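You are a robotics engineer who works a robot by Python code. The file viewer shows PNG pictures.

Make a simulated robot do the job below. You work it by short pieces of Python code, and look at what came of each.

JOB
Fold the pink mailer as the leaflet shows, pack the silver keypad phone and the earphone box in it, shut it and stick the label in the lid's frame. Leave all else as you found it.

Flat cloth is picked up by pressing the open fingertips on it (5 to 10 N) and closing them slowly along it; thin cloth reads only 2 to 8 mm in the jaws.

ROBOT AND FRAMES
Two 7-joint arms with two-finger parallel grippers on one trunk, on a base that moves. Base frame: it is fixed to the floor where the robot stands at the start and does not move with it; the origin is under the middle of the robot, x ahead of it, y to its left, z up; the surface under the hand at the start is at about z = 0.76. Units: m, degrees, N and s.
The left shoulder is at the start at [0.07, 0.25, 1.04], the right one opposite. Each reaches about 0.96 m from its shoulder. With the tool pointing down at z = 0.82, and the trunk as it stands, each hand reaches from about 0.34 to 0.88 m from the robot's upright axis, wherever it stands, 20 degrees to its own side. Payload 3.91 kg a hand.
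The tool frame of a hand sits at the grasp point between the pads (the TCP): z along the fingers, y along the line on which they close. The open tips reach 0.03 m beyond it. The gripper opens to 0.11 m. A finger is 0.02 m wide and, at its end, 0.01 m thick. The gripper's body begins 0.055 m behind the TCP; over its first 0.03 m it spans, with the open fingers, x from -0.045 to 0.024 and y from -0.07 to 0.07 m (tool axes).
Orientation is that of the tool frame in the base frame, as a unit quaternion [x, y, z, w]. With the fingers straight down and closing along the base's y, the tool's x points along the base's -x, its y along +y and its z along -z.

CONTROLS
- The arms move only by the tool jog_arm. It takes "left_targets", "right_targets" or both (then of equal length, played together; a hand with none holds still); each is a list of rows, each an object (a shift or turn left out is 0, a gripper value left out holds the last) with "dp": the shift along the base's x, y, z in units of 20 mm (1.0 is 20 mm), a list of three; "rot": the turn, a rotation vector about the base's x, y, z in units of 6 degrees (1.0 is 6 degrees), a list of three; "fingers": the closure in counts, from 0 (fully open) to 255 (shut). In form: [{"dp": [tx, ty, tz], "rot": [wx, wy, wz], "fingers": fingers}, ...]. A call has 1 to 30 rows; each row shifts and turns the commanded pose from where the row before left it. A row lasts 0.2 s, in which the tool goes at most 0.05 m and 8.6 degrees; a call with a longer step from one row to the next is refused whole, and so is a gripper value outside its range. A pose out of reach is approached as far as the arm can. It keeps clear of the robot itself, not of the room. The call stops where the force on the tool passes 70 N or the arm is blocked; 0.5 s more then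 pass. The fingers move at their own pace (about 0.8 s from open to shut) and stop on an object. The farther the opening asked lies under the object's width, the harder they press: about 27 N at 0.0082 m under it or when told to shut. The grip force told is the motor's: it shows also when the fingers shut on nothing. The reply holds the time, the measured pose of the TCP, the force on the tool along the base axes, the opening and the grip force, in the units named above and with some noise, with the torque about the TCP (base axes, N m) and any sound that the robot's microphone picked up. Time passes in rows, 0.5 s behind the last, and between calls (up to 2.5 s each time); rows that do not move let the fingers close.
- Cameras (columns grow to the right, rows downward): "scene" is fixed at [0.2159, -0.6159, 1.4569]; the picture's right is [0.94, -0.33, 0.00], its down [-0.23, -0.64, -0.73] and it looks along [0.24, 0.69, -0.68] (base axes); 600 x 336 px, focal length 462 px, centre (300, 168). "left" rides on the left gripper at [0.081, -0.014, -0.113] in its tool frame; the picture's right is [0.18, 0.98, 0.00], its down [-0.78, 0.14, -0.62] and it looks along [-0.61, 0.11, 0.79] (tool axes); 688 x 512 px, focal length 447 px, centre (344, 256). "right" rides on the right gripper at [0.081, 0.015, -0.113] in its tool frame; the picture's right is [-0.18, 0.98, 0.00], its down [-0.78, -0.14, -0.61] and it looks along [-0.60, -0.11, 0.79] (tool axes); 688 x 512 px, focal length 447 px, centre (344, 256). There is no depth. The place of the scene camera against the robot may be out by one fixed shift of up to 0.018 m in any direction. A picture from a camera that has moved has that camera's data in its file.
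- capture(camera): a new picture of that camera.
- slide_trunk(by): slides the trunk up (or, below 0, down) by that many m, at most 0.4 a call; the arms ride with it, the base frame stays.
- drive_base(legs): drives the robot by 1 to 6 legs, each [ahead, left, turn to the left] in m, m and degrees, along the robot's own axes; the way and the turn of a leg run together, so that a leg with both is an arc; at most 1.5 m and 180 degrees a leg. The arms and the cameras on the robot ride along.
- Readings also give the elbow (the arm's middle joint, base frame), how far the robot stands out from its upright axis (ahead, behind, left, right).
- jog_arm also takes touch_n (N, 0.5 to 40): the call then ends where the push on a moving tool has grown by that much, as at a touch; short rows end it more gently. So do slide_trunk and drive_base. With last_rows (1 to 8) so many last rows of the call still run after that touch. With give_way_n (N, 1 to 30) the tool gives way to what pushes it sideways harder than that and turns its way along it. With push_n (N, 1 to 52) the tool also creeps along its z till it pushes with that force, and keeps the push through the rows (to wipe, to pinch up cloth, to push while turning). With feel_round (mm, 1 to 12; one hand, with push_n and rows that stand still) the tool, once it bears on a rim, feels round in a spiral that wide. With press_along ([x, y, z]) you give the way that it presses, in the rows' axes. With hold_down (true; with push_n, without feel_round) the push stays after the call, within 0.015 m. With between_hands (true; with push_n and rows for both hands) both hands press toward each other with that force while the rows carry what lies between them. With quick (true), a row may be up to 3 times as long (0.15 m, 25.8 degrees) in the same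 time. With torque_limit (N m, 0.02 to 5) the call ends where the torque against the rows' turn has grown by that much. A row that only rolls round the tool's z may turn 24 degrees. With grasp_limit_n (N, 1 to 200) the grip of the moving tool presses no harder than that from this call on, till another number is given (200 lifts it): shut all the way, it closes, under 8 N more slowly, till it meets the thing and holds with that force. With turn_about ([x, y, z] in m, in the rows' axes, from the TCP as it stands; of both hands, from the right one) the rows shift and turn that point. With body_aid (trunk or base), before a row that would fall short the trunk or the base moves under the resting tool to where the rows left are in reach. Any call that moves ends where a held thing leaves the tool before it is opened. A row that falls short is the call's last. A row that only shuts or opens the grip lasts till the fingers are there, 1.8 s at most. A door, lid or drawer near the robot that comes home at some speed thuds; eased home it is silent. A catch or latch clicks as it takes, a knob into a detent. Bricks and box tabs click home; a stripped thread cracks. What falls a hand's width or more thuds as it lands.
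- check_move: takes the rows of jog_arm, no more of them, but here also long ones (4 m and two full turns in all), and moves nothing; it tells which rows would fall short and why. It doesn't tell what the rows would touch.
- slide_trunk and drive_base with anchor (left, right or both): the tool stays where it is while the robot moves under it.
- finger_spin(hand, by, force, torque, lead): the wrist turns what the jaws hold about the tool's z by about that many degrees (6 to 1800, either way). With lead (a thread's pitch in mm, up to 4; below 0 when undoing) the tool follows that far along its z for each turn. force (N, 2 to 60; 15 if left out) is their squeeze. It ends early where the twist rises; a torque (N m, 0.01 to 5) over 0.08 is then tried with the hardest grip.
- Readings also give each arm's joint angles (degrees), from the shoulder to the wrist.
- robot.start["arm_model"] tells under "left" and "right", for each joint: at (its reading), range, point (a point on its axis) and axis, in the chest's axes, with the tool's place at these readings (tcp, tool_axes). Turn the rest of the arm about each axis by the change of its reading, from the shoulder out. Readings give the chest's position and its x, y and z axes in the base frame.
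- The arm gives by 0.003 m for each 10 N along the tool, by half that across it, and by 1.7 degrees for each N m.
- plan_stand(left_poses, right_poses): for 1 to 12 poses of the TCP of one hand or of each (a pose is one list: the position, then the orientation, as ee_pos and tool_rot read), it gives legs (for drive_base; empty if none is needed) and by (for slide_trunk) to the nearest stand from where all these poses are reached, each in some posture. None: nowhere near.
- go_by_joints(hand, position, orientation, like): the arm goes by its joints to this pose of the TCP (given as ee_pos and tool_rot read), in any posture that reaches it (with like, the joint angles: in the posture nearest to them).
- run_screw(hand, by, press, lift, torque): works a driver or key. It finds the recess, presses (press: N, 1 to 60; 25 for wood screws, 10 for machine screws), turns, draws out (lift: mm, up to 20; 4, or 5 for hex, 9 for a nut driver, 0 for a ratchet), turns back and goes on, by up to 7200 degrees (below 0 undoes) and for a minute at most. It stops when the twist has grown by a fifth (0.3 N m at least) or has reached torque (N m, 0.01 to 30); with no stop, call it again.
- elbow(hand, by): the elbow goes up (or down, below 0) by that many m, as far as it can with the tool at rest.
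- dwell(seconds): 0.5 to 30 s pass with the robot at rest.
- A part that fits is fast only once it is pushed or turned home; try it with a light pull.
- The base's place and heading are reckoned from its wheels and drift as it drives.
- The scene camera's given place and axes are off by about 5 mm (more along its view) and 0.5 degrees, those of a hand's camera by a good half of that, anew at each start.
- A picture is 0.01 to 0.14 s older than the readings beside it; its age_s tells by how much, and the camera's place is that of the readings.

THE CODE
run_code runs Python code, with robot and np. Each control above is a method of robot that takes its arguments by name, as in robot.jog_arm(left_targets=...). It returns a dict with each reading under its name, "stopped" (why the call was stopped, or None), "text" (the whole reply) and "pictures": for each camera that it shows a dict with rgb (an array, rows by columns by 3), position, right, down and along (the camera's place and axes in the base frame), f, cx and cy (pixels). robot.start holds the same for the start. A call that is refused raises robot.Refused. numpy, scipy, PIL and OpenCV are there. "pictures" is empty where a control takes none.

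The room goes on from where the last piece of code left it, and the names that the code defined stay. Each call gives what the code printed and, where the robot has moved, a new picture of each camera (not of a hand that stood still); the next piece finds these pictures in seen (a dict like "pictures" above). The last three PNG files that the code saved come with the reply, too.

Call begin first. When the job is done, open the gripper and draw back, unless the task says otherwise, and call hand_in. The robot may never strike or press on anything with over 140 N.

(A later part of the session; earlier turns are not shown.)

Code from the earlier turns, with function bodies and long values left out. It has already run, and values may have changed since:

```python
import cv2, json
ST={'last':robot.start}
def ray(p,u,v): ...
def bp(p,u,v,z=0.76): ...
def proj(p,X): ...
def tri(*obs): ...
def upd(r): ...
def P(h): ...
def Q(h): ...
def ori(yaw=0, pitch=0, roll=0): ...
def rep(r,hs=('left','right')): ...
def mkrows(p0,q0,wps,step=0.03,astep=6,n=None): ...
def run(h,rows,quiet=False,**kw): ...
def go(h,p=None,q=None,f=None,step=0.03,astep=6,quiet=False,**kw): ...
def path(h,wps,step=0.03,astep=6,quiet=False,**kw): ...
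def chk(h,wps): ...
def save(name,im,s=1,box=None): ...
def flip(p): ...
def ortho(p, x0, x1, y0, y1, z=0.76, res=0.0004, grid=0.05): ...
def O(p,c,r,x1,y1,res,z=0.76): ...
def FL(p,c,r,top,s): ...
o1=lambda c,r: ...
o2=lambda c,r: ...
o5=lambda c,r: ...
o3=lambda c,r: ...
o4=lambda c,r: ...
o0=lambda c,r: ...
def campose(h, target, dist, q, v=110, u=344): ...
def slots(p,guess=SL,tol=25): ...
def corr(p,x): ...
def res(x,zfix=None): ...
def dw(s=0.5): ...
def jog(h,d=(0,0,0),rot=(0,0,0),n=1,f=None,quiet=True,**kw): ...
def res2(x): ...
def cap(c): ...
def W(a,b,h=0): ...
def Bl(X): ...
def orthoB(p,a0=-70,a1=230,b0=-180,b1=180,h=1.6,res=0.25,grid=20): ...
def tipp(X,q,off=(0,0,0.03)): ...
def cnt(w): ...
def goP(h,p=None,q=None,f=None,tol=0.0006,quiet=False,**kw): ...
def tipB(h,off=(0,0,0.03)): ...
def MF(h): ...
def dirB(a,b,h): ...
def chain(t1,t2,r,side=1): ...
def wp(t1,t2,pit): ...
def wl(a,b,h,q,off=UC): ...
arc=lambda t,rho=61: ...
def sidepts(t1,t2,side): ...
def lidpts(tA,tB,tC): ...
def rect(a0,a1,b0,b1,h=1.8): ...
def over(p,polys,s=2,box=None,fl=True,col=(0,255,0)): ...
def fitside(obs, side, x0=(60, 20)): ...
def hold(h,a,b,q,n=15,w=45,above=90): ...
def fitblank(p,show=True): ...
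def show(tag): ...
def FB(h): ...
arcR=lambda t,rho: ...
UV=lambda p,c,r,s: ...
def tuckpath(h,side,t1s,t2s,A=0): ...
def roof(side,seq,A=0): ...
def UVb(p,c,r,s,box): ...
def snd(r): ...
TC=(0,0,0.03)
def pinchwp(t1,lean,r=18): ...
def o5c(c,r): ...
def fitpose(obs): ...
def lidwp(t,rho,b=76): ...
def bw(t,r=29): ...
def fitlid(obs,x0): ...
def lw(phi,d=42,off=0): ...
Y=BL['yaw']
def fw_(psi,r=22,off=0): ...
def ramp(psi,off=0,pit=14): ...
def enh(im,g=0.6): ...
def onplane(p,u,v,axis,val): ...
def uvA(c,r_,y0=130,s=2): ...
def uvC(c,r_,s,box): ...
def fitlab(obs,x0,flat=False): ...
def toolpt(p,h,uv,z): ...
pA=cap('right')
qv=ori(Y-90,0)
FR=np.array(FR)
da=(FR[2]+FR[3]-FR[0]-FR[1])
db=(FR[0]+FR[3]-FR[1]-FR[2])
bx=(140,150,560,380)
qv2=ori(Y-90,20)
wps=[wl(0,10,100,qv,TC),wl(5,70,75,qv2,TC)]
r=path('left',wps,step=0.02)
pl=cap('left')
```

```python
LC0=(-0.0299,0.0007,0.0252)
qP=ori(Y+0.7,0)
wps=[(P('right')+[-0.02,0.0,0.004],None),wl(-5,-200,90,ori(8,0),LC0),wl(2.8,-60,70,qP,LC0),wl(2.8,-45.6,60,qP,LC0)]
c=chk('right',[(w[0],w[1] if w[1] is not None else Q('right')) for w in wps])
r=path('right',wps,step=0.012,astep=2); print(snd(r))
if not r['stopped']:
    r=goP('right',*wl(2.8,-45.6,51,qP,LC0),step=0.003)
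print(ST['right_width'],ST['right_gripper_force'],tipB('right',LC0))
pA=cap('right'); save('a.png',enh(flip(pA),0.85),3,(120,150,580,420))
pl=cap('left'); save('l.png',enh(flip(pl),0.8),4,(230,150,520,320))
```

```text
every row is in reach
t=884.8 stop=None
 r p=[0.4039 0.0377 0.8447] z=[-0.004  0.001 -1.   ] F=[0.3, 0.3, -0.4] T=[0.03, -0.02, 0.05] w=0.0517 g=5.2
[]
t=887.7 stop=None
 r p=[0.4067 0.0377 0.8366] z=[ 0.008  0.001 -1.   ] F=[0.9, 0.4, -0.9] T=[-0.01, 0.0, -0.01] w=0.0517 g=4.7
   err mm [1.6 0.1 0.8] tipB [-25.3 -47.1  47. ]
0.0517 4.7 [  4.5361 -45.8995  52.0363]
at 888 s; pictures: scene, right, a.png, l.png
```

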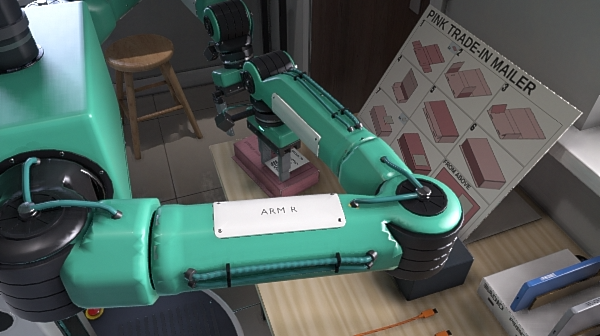

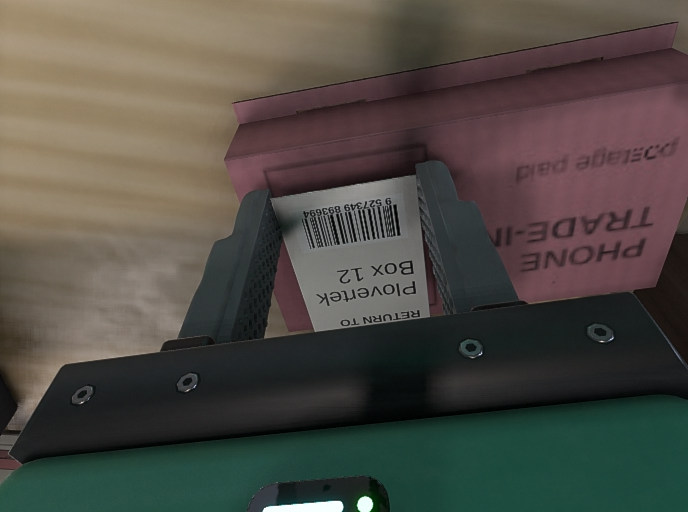

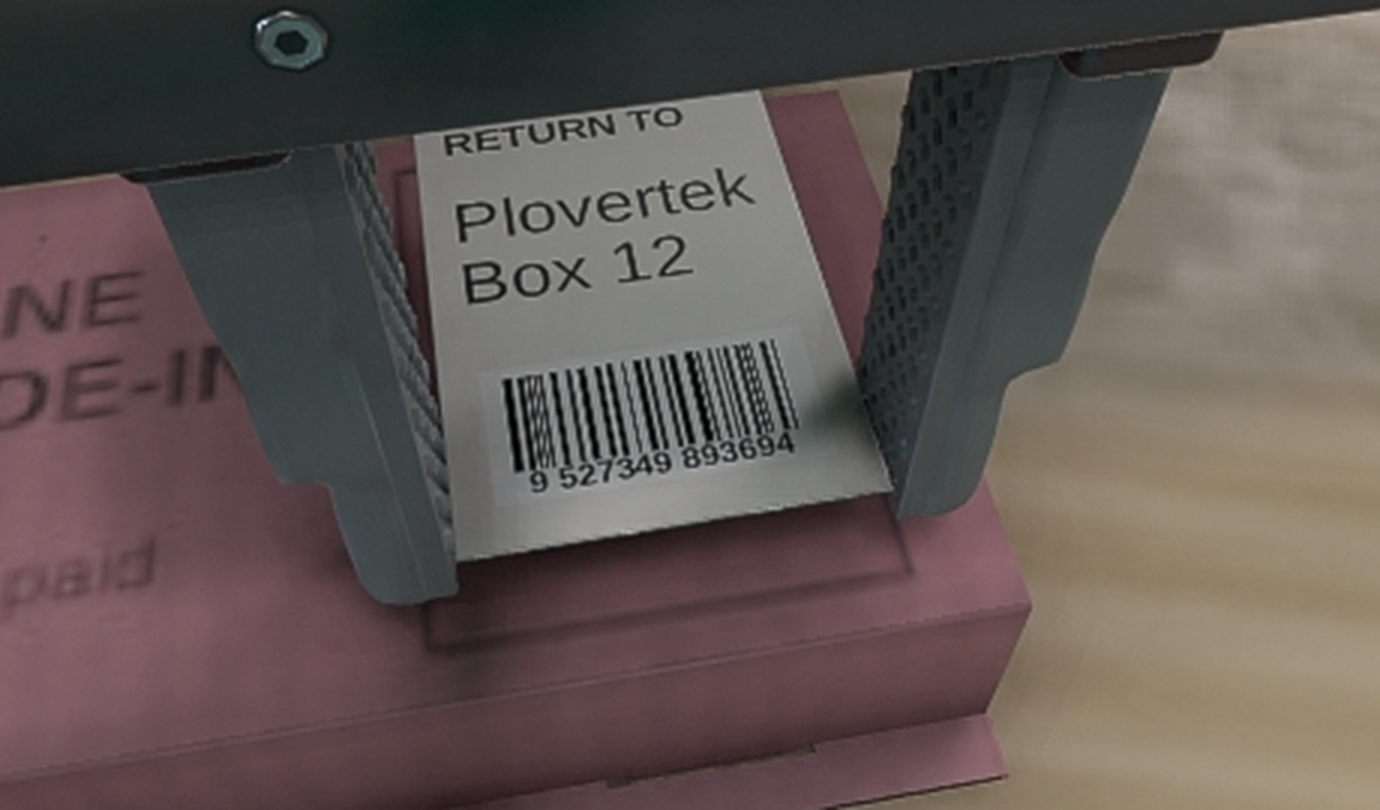

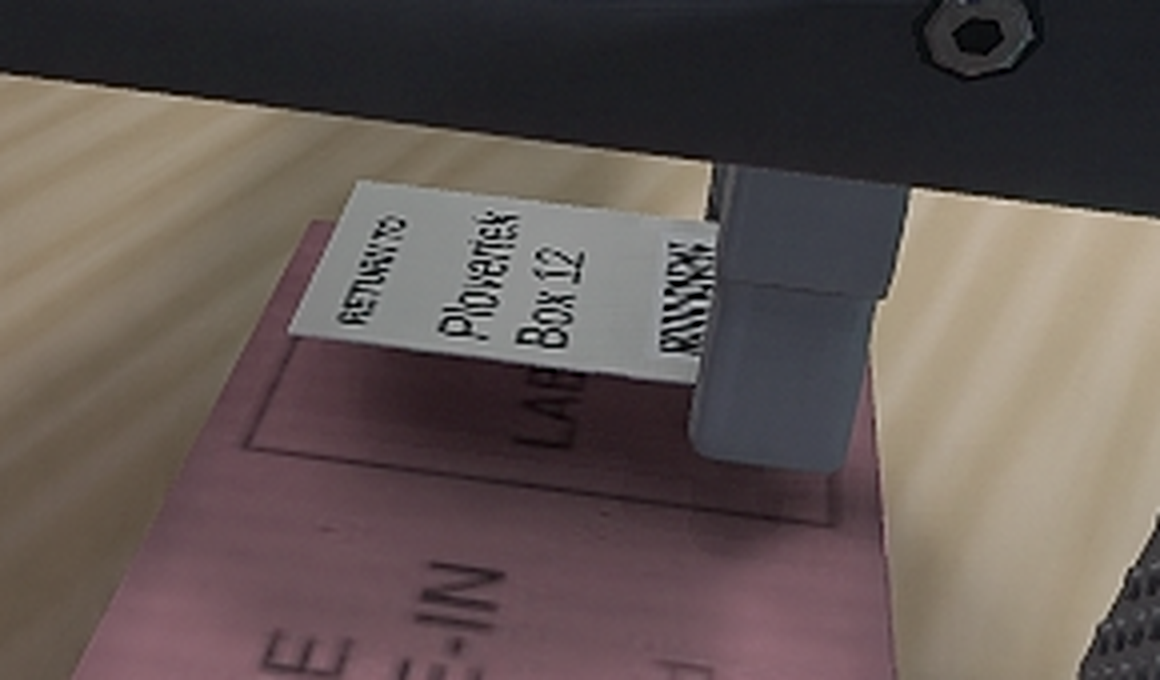

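```python
bx=(120,150,580,420)
hl=tipB('right',LC0)[2]
print('R frame',[np.round(onplane(pA,*uvC(*c,3,bx),2,36.0),1).tolist() for c in ((428,650),(912,571),(398,175))])
print('R label',[np.round(Bl(P('right')+Q('right').apply(toolpt(pA,'right',uvC(*c,3,bx),25.2)/1000)),1).tolist() for c in ((457,560),(891,490),(759,91),(414,133))])
bx=(230,150,520,320)
print('L frame',[np.round(onplane(pl,*uvC(*c,4,bx),2,36.0),1).tolist() for c in ((833,526),(246,446))])
for hh in (51,52,53): print('L label',hh,[np.round(onplane(pl,*uvC(*c,4,bx),2,hh),1).tolist() for c in ((289,333),(358,181),(692,384))])
```

```text
R frame [[-38.2, -14.6, 36.0], [-38.0, -76.1, 36.0], [44.6, -14.6, 36.0]]
R label [[-35.2, -20.4, 51.7], [-34.8, -72.2, 51.8], [36.3, -71.4, 52.3], [36.3, -19.2, 52.3]]
L frame [[-38.1, -12.8, 36.0], [44.9, -12.0, 36.0]]
L label 51 [[40.6, -19.5, 51.0], [41.9, -72.3, 51.0], [-16.3, -20.4, 51.0]]
L label 52 [[40.2, -17.8, 52.0], [41.5, -70.1, 52.0], [-16.3, -18.7, 52.0]]
L label 53 [[39.8, -16.1, 53.0], [41.1, -68.0, 53.0], [-16.3, -17.0, 53.0]]
at 888 s; pictures: none, as the robot has not moved
```

```python
qP=ori(Y+0.4,0)
t=tipB('right',LC0)
r=go('right',*wl(t[0]+0.2,t[1]+0.8,43,qP,LC0),step=0.002); dw(0.7)
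print(ST['right_width'],ST['right_gripper_force'],tipB('right',LC0),FB('right'))
pA=cap('right'); save('a.png',enh(flip(pA),0.7),3,(120,150,580,420))
pl=cap('left'); save('l.png',enh(flip(pl),0.7),4,(230,150,520,320))
```

```text
t=888.9 stop=None
 r p=[0.4067 0.0399 0.8283] z=[-0.003  0.004 -1.   ] F=[0.4, -0.2, -1.4] T=[-0.01, -0.01, 0.0] w=0.0517 g=4.5
0.0517 4.7 [  4.93   -43.774   43.5619] [-0.0977  0.2688 -0.34  ]
at 890 s; pictures: scene, right, a.png, l.png
```

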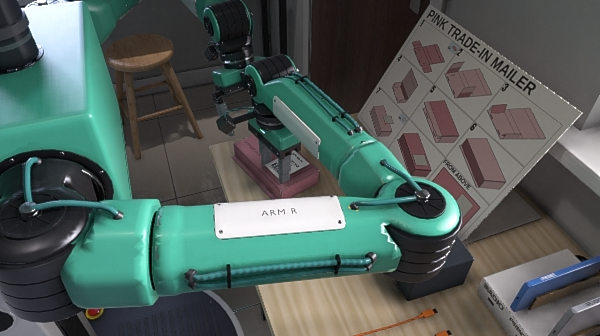

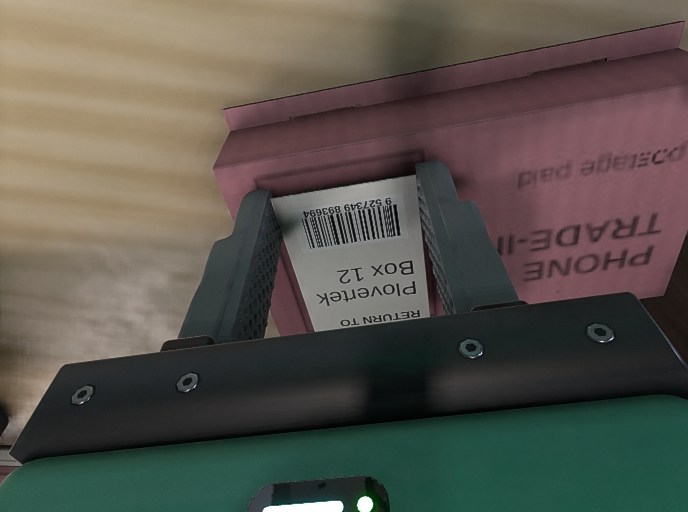

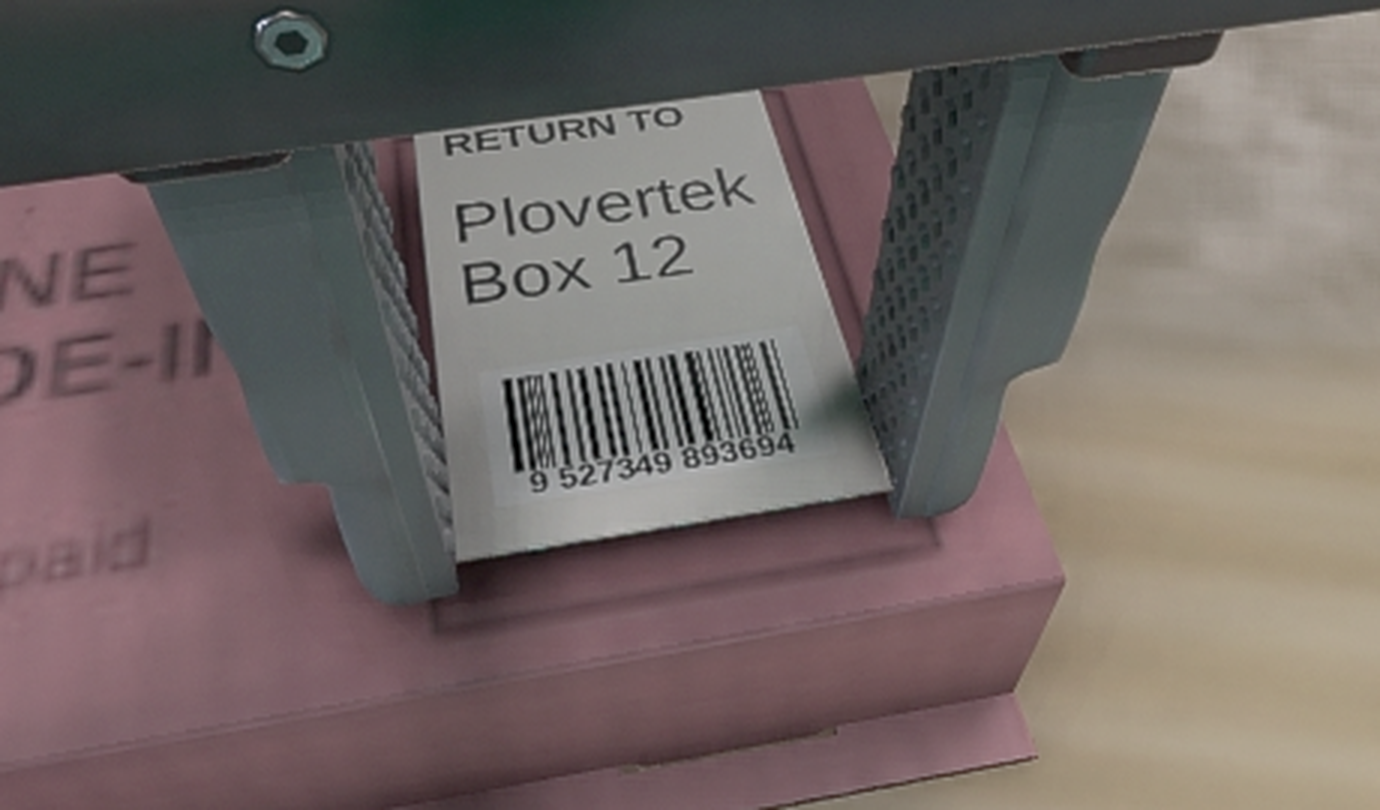

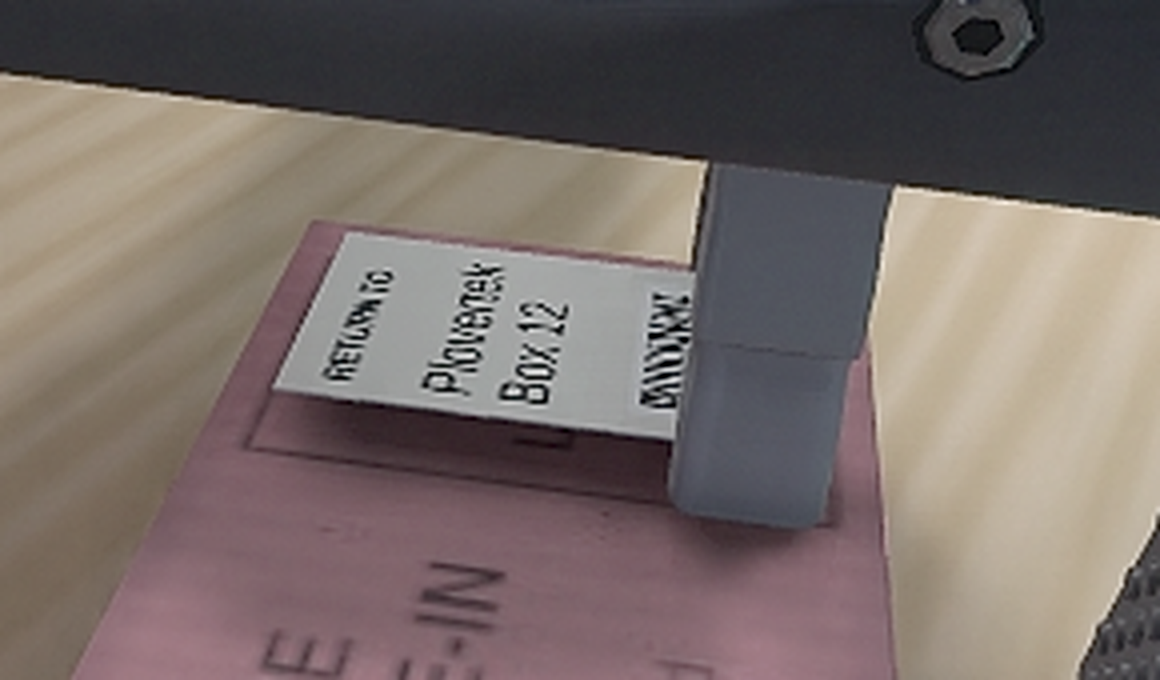

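```python
bx=(120,150,580,420)
print('R frame',[np.round(onplane(pA,*uvC(*c,3,bx),2,36.0),1).tolist() for c in ((437,631),(939,545),(398,150),(779,100))])
print('R label',[np.round(Bl(P('right')+Q('right').apply(toolpt(pA,'right',uvC(*c,3,bx),25.2)/1000)),1).tolist() for c in ((457,560),(891,490),(759,91),(414,133))])
bx=(230,150,520,320)
print('L frame',[np.round(onplane(pl,*uvC(*c,4,bx),2,36.0),1).tolist() for c in ((833,526),(246,446))])
for hh in (43,43.6,44.5): print('L label',hh,[np.round(onplane(pl,*uvC(*c,4,bx),2,hh),1).tolist() for c in ((273,388),(346,233),(672,440))])
```

```text
R frame [[-37.6, -14.3, 36.0], [-37.3, -75.7, 36.0], [43.5, -14.1, 36.0], [43.5, -74.3, 36.0]]
R label [[-33.0, -18.1, 43.7], [-32.9, -69.9, 43.5], [38.3, -69.6, 43.4], [38.6, -17.4, 43.6]]
L frame [[-38.1, -12.9, 36.0], [44.8, -12.1, 36.0]]
L label 43 [[42.3, -17.3, 43.0], [42.9, -68.7, 43.0], [-14.7, -18.1, 43.0]]
L label 43.6 [[42.0, -16.3, 43.6], [42.7, -67.5, 43.6], [-14.7, -17.1, 43.6]]
L label 44.5 [[41.6, -14.9, 44.5], [42.3, -65.7, 44.5], [-14.7, -15.7, 44.5]]
at 890 s; pictures: none, as the robot has not moved
```

```python
r=jog('right',dirB(-1,0,0)*0.0009+dirB(0,1,0)*-0.0006+np.array([0,0,-0.0035]),n=7,touch_n=2); dw(0.7)
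print(ST['right_width'],ST['right_gripper_force'],tipB('right',LC0),FB('right'))
pA=cap('right'); save('a.png',enh(flip(pA),0.7),3,(120,150,580,420))
pl=cap('left'); save('l.png',enh(flip(pl),0.7),4,(230,150,520,320))
```

```text
t=891.5 stop=stopped in row 7 (right hand): the force on the tool changed by as much as was asked; the commanded pose now lies on the row's line, as far along as the tool got
 r p=[0.4061 0.0393 0.8272] z=[-0.008 -0.003 -1.   ] F=[0.2, -0.2, -0.1] T=[-0.01, 0.01, 0.0] w=0.0517 g=4.9
0.0517 4.6 [  4.1125 -44.4544  42.1549] [0.2113 0.1148 0.21  ]
at 892 s; pictures: scene, a.png, l.png
```

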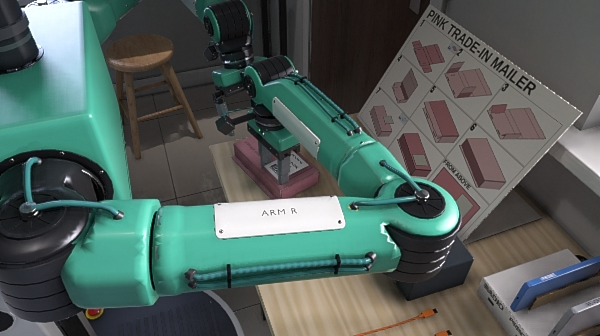

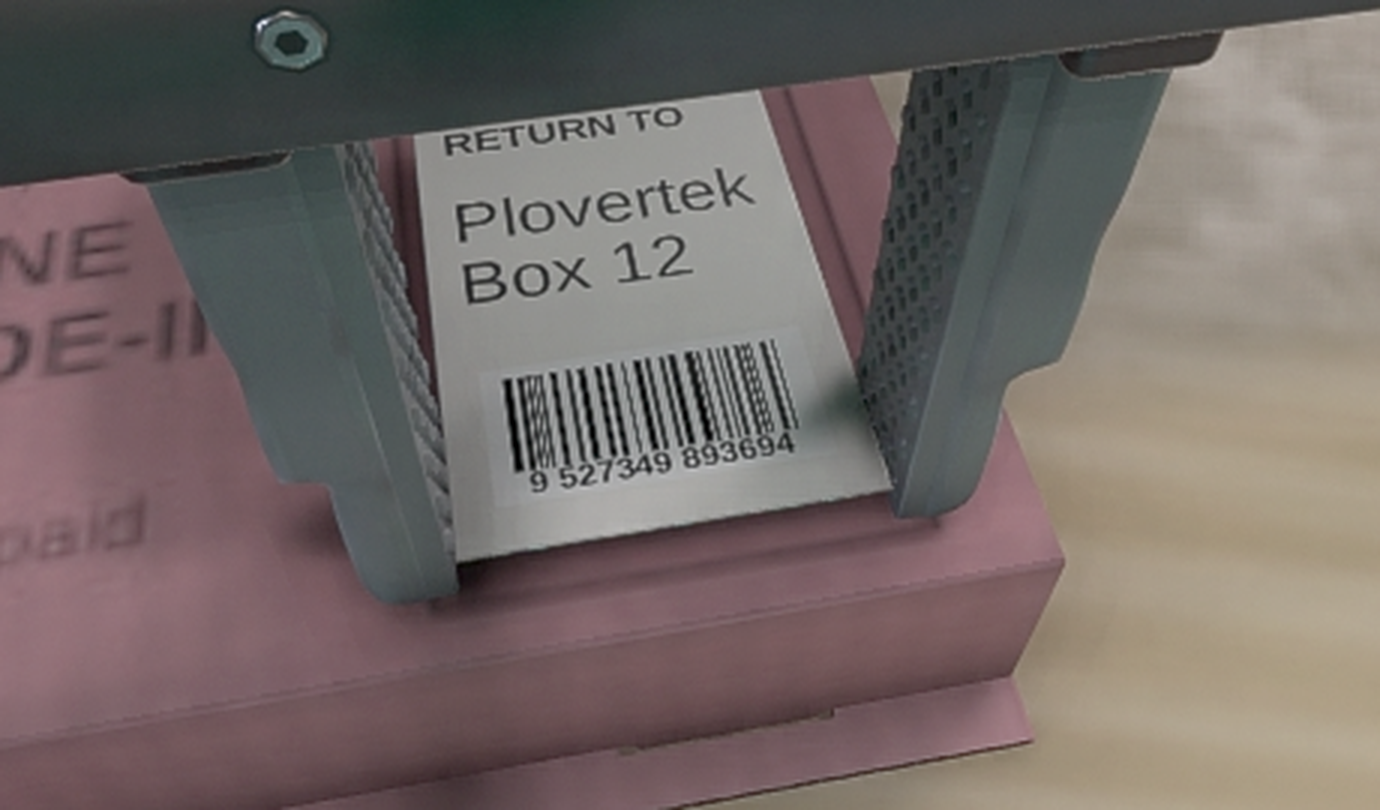

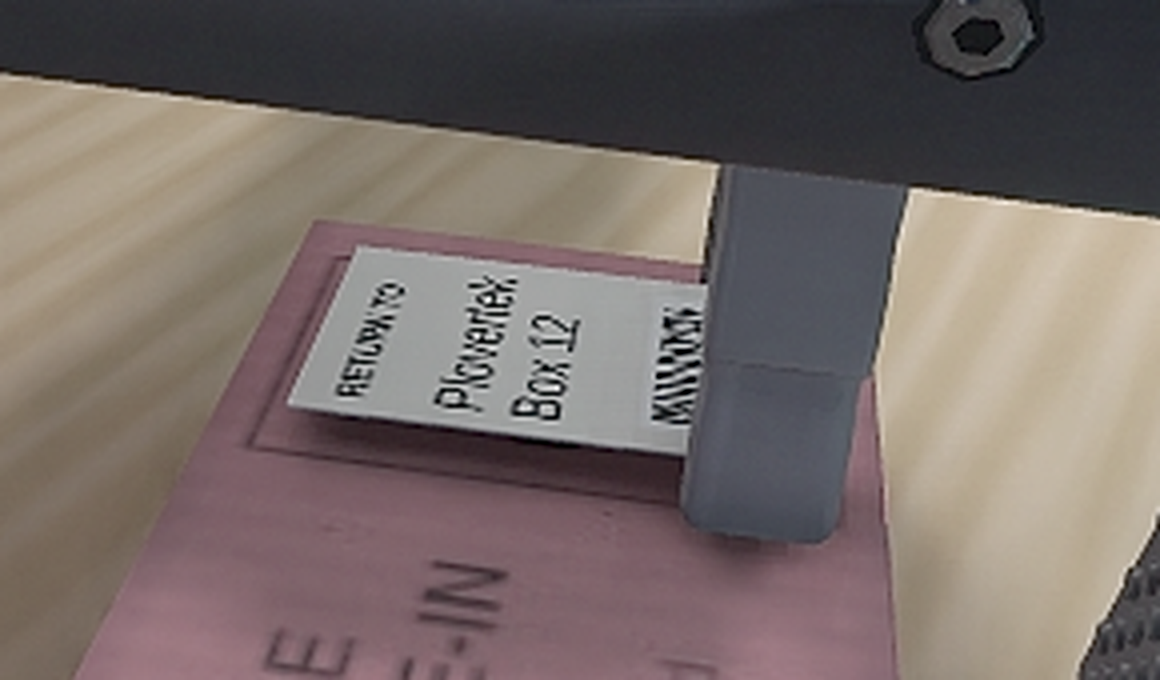

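```python
bx=(120,150,580,420)
for hh in (36,37): print('R frame',hh,[np.round(onplane(pA,*uvC(*c,3,bx),2,hh),1).tolist() for c in ((437,606),(940,523),(396,150),(791,100))])
print('R label',[np.round(Bl(P('right')+Q('right').apply(toolpt(pA,'right',uvC(*c,3,bx),25.2)/1000)),1).tolist() for c in ((457,560),(891,490),(759,91),(414,133))])
bx=(230,150,520,320)
print('L frame',[np.round(onplane(pl,*uvC(*c,4,bx),2,36.0),1).tolist() for c in ((249,446),(337,259))])
for hh in (40.5,41.3,42): print('L label',hh,[np.round(onplane(pl,*uvC(*c,4,bx),2,hh),1).tolist() for c in ((287,405),(357,245),(686,456))])
```

```text
R frame 36 [[-37.7, -14.9, 36.0], [-37.7, -76.2, 36.0], [38.6, -14.3, 36.0], [38.4, -75.7, 36.0]]
R frame 37 [[-38.2, -15.0, 37.0], [-38.2, -75.9, 37.0], [37.5, -14.4, 37.0], [37.4, -75.4, 37.0]]
R label [[-35.7, -18.3, 42.5], [-35.7, -69.8, 42.5], [35.1, -69.5, 41.9], [35.6, -17.7, 41.9]]
L frame [[44.4, -12.2, 36.0], [45.1, -72.4, 36.0]]
L label 40.5 [[40.2, -17.3, 40.5], [41.2, -69.8, 40.5], [-17.0, -18.4, 40.5]]
L label 41.3 [[39.9, -16.0, 41.3], [40.9, -68.2, 41.3], [-16.9, -17.2, 41.3]]
L label 42 [[39.6, -14.9, 42.0], [40.6, -66.8, 42.0], [-16.9, -16.1, 42.0]]
at 892 s; pictures: none, as the robot has not moved
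```

```python
r=jog('right',dirB(1,0,0)*0.0010+dirB(0,1,0)*-0.0010+np.array([0,0,0.0006]),n=3); dw(0.7)
print(ST['right_width'],ST['right_gripper_force'],tipB('right',LC0),FB('right'))
pA=cap('right'); 
def landing(p,zt=31.3,s=3):
    im=cv2.resize(enh(p['rgb'],0.7),None,fx=s,fy=s,interpolation=cv2.INTER_CUBIC)
    pts=np.array([P('right')+Q('right').apply(np.array(v)/1000) for v in ((7.9,26.7,zt),(8.3,-25.3,zt),(-67.6,-25.6,zt),(-68,26.5,zt))])
    cv2.polylines(im,[np.round((proj(p,pts)+0.5)*s).astype(np.int32)],True,(0,255,0),1,cv2.LINE_AA)
    return np.ascontiguousarray(im[::-1,::-1])
save('a.png',landing(pA),1,(360,450,1740,1260))
pl=cap('left'); save('l.png',enh(flip(pl),0.7),4,(230,150,520,320))
```

```text
0.0517 5.2 [  4.2853 -46.2199  41.0754] [-0.1794  0.0635  0.01  ]
at 894 s; pictures: scene, a.png, l.png
```

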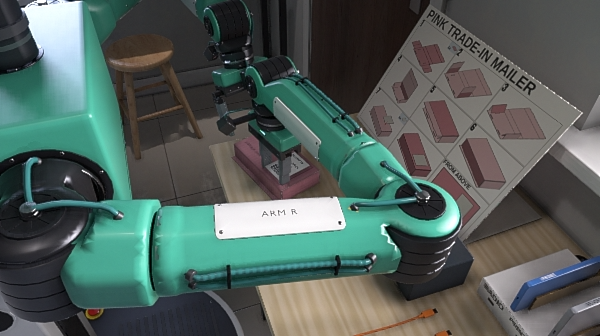

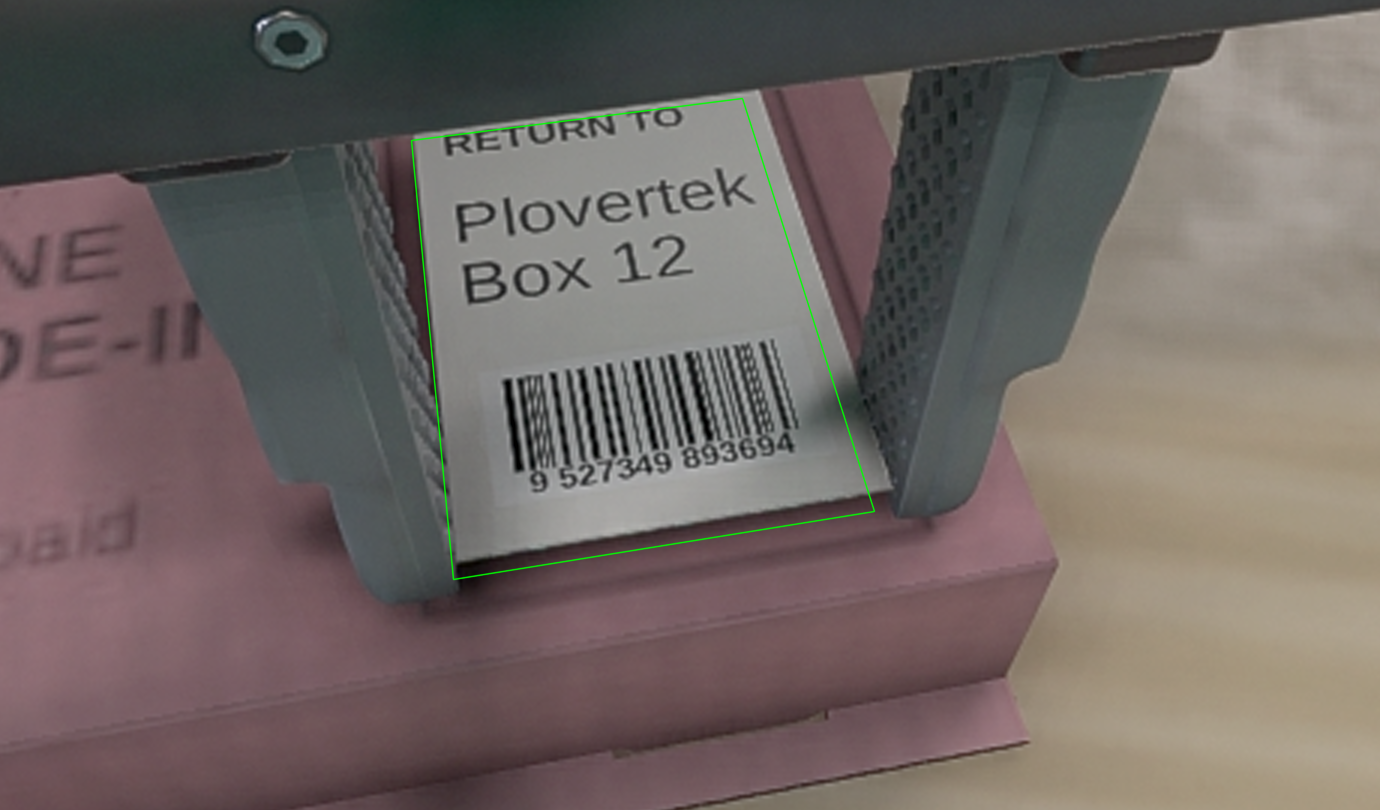

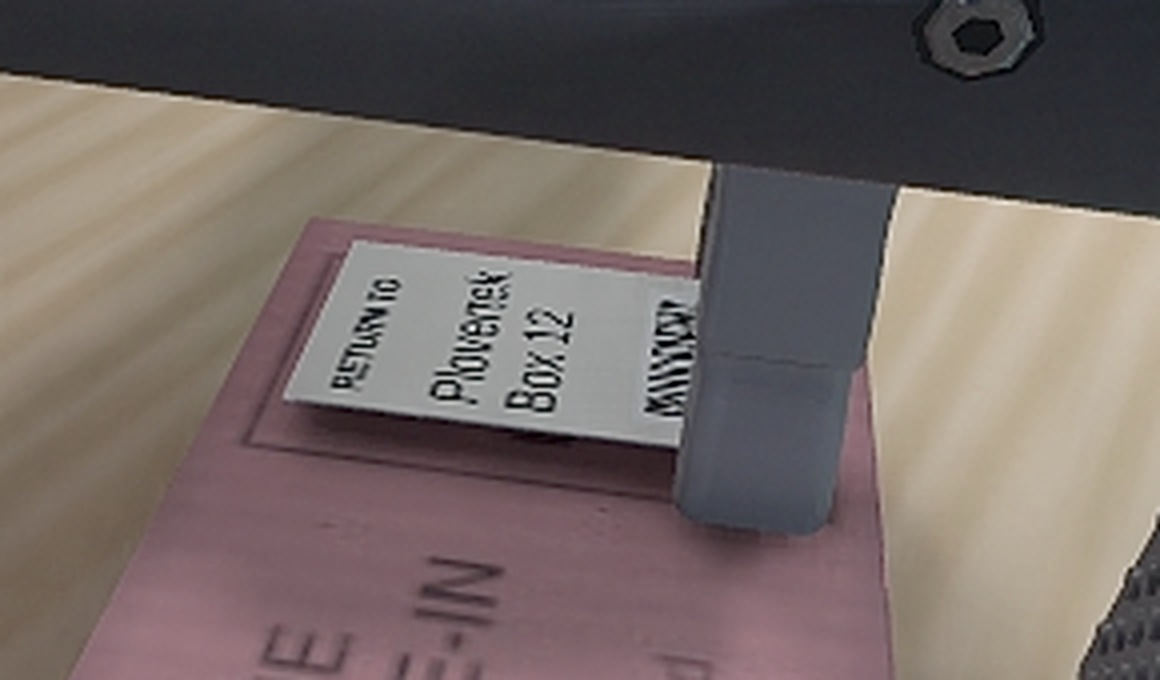

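```python
r=jog('right',n=3,f=cnt(60)); print(snd(r)); r=dw(0.7); print(snd(r),ST['right_width'],FB('right'))
pA=cap('right'); save('a.png',enh(flip(pA),0.7),3,(120,150,580,420))
r=jog('right',(0,0,0.025),n=8); print(snd(r)); dw(0.5)
pB=cap('right'); save('b.png',enh(flip(pB),0.7),3,(120,170,580,440))
pl=cap('left'); save('l.png',enh(flip(pl),0.7),4,(230,150,520,320))
```

```text
[]
[] 0.0596 [-0.0223 -0.1811 -0.07  ]
[]
at 898 s; pictures: scene, right, a.png, b.png, l.png
```

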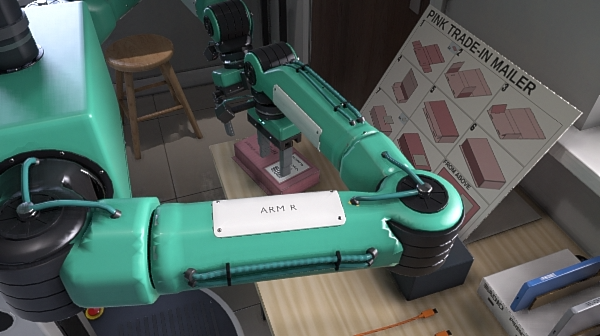

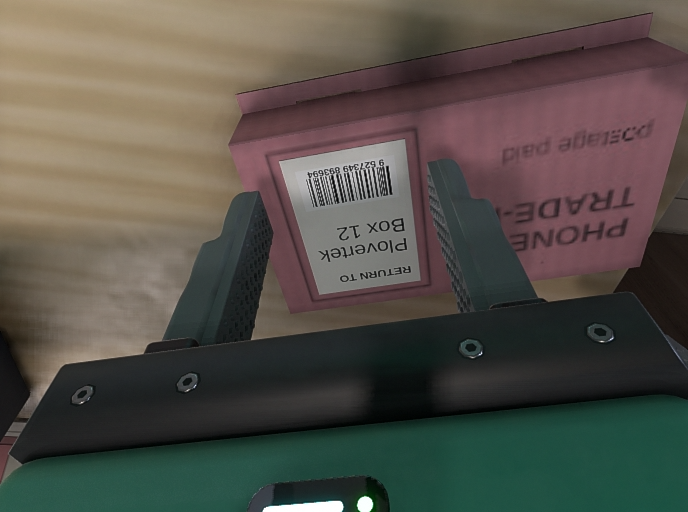

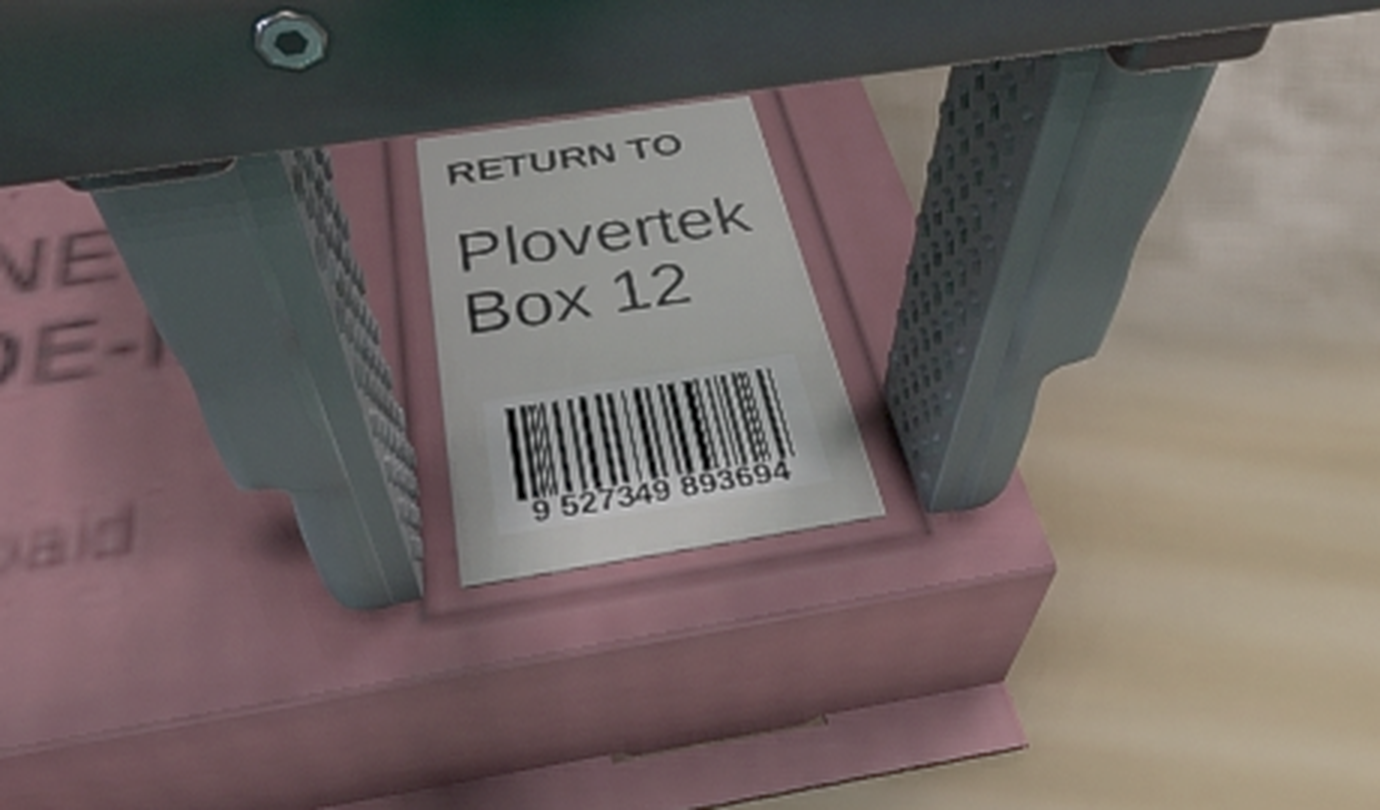

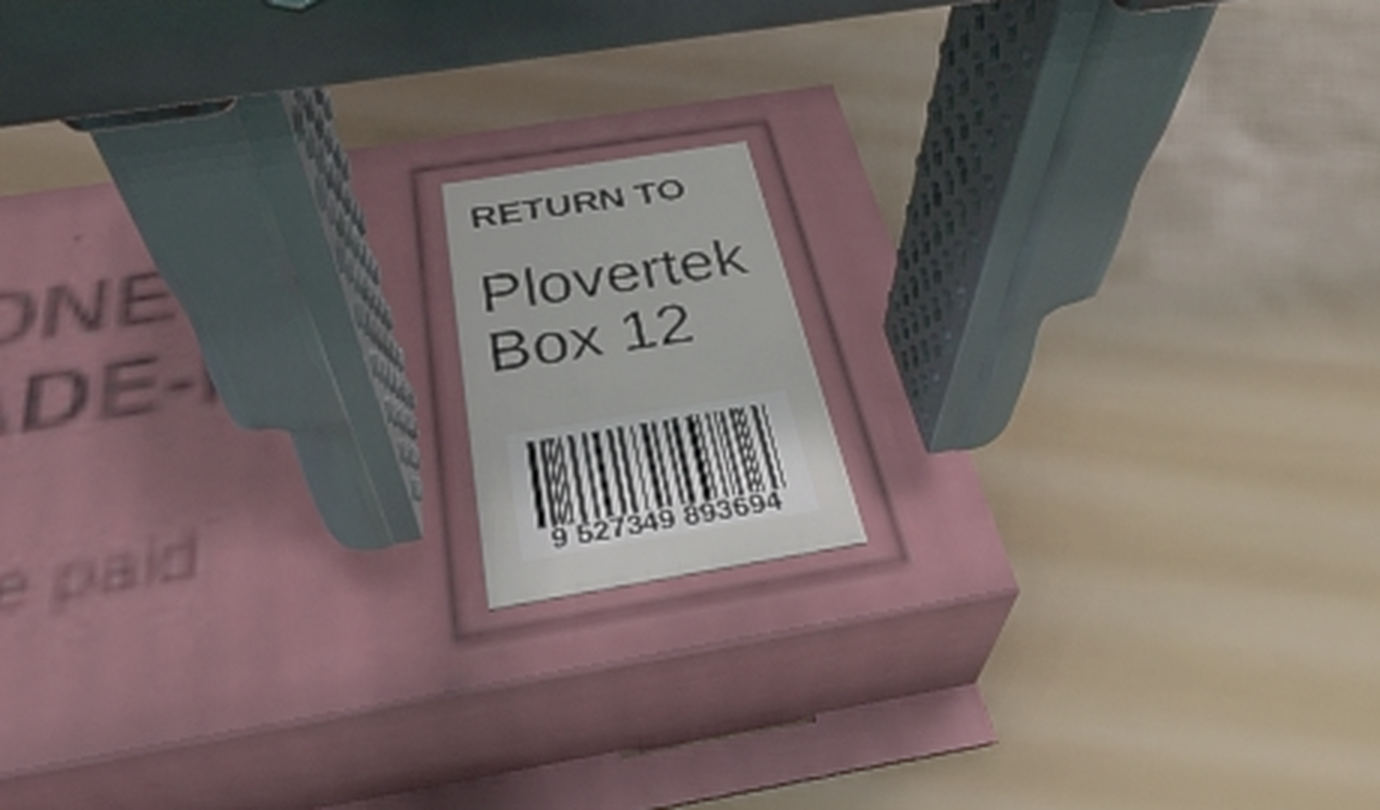

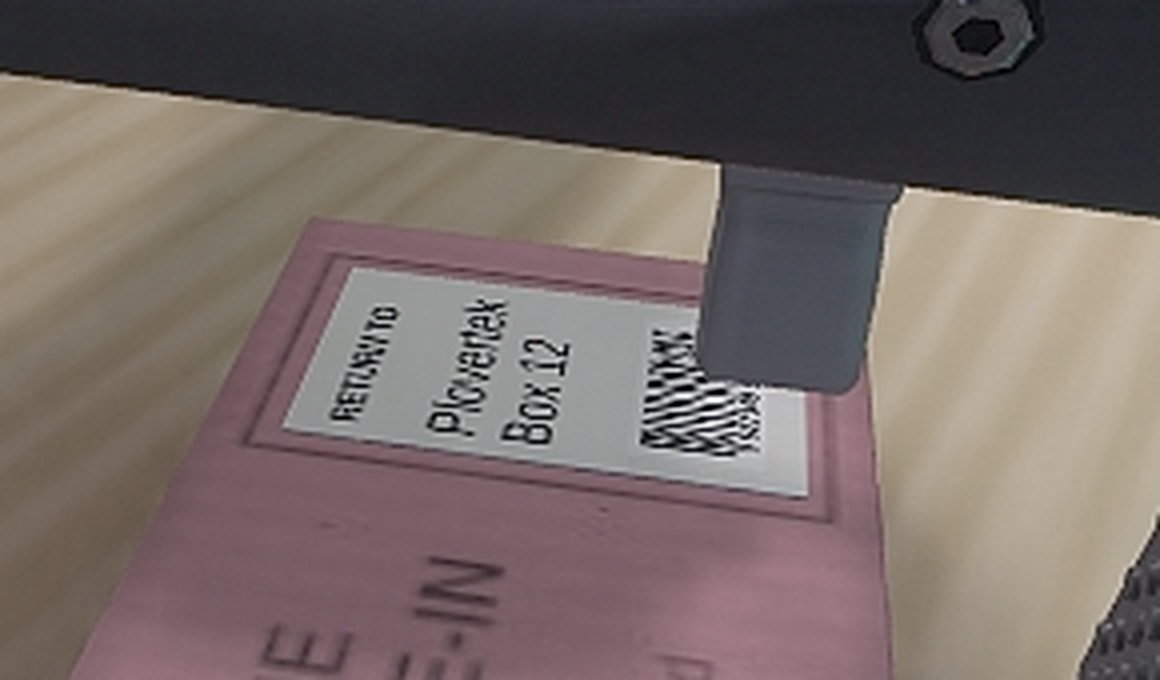

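```python
def press(a,b,w,n=12,q=None):
    q=qP if q is None else q
    r=go('right',*wl(a,b,50,q,TC),f=cnt(w) if w>0 else 250,step=0.01,quiet=True)
    r=jog('right',n=3)
    r=go('right',*wl(a,b,41,q,TC),step=0.003,quiet=True)
    r=upd(robot.jog_arm(right_targets=[{'dp':[0,0,-0.05]}]*9,touch_n=3)); s=snd(r)
    r=jog('right',n=10,push_n=n); s2=snd(r)
    print('pressed at',np.round(tipB('right',TC),1),'F',np.round(ST['right_contact_force'],1),np.round(FB('right'),1),[x for x in s+s2 if 'heard' in x])
    r=jog('right',(0,0,0.006),n=4); s3=snd(r)
    r=jog('right',(0,0,0.010),n=2)
    if s3: print(s3)
press(3,-45.5,0,12)
dw(0.5)
pB=cap('right'); save('b.png',enh(flip(pB),0.7),3,(120,170,580,440))
pl=cap('left'); save('l.png',enh(flip(pl),0.7),4,(230,150,520,320))
```

```text
pressed at [  0.9 -44.7  37.4] F [ 0.  -1.1 12.1] [ 0.1 -1.5 11.3] []
at 907 s; pictures: scene, right, b.png, l.png
```

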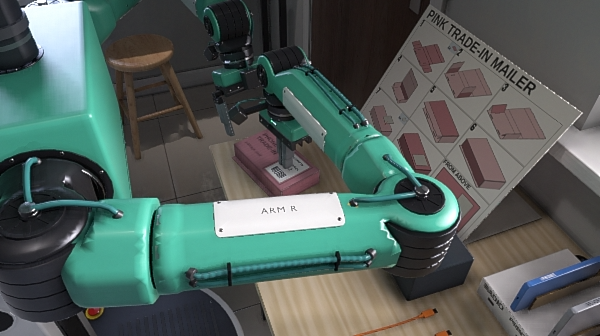

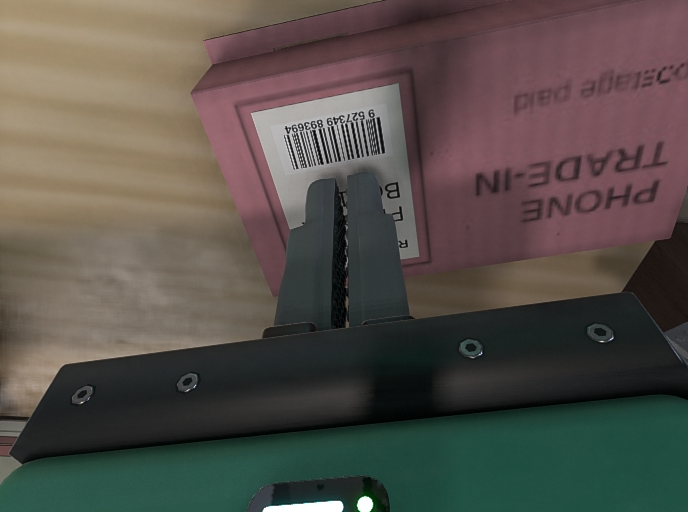

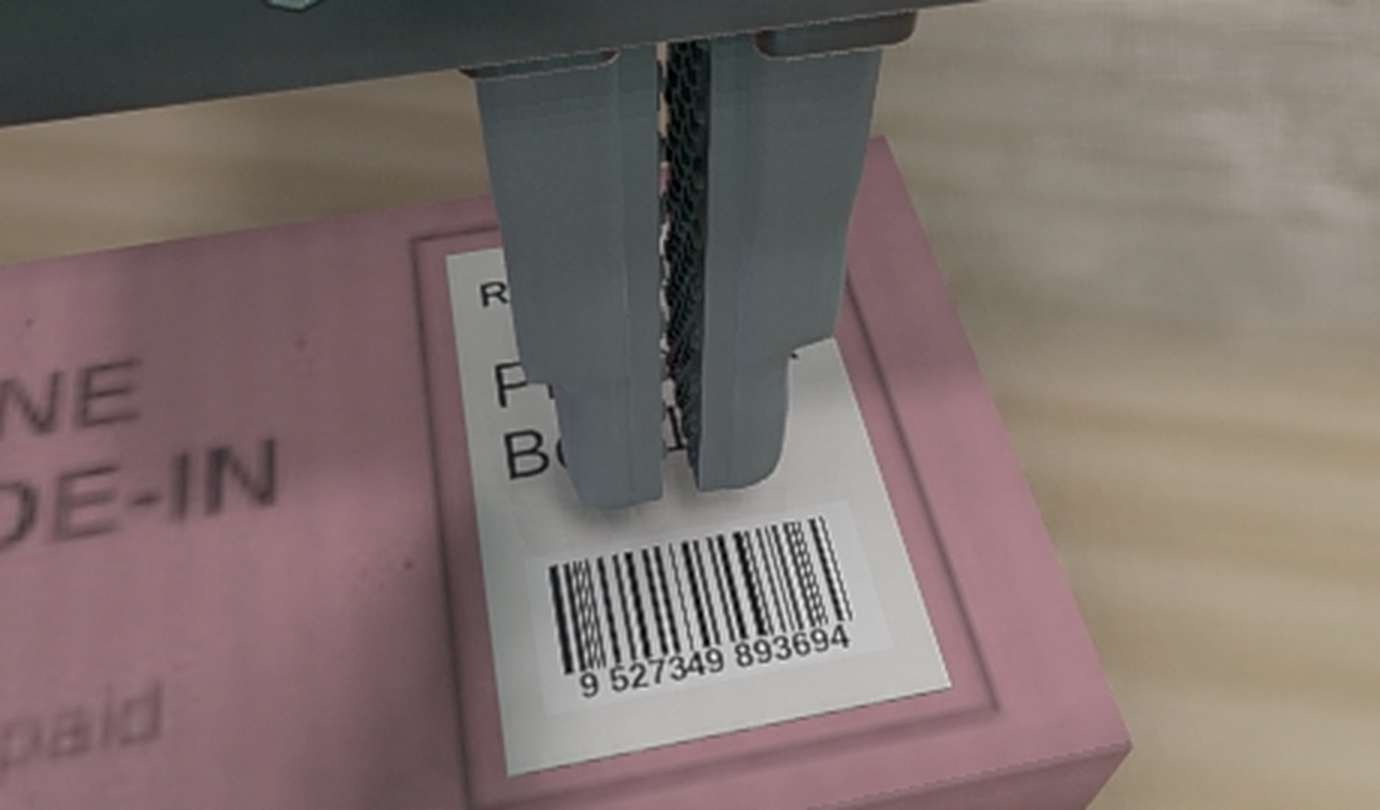

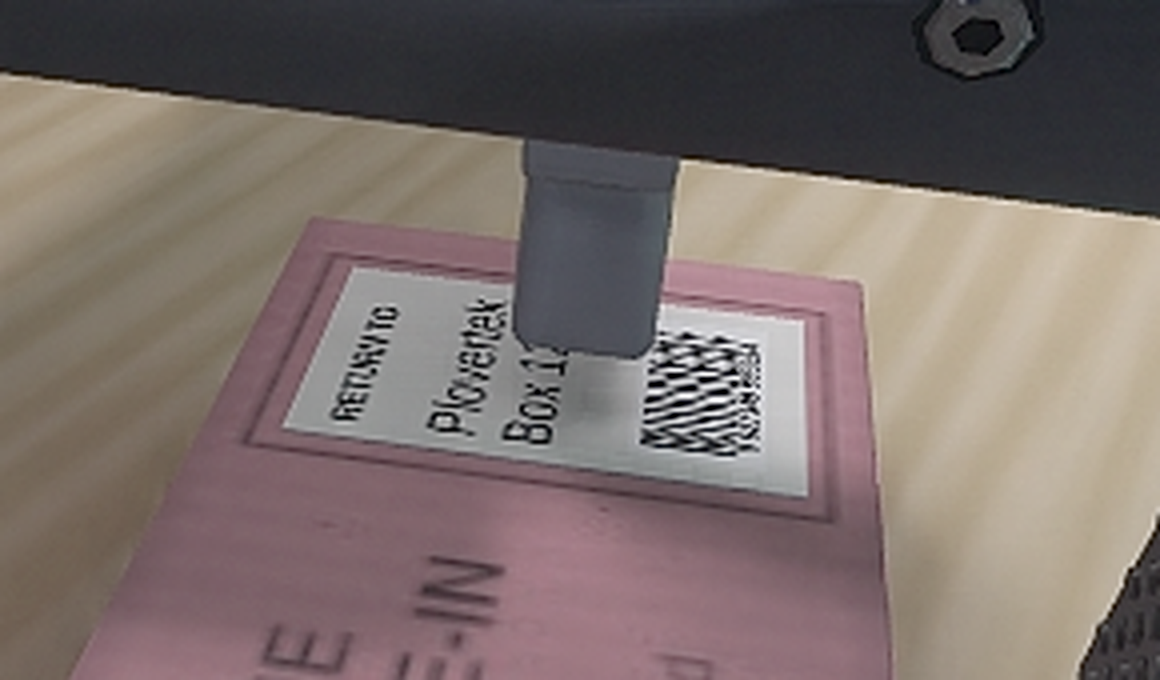

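```python
for a,w,n in ((29,0,12),(29,26,16),(3,26,16),(-23,26,16),(-23,0,12)):
    press(a,-45.5,w,n)
r=go('right',*wl(-20,-45.5,70,qP,TC),f=cnt(80),step=0.01,quiet=True); dw(1)
pB=cap('right'); save('b.png',enh(flip(pB),0.7),2,(0,150,688,500))
pl=cap('left'); save('l.png',enh(flip(pl),0.7),4,(230,150,520,320))
```

```text
pressed at [ 29.3 -45.8  37.2] F [-1.9 -0.5 11.7] [-1.1  0.5 11.2] []
pressed at [ 29.6 -45.   37.8] F [-2.2 -1.2 16.1] [-1.8 -1.1 15.3] []
pressed at [  3.8 -48.3  38.1] F [-2.2 -1.  16.7] [-1.8 -0.8 15.3] []
pressed at [-23.  -45.   36.5] F [-1.9 -1.1 16.2] [-1.8 -1.  14.9] []
pressed at [-22.8 -45.9  37.4] F [ 0.6 -1.5 11.4] [ 0.1 -1.7 11.4] []
at 951 s; pictures: scene, right, b.png, l.png
```

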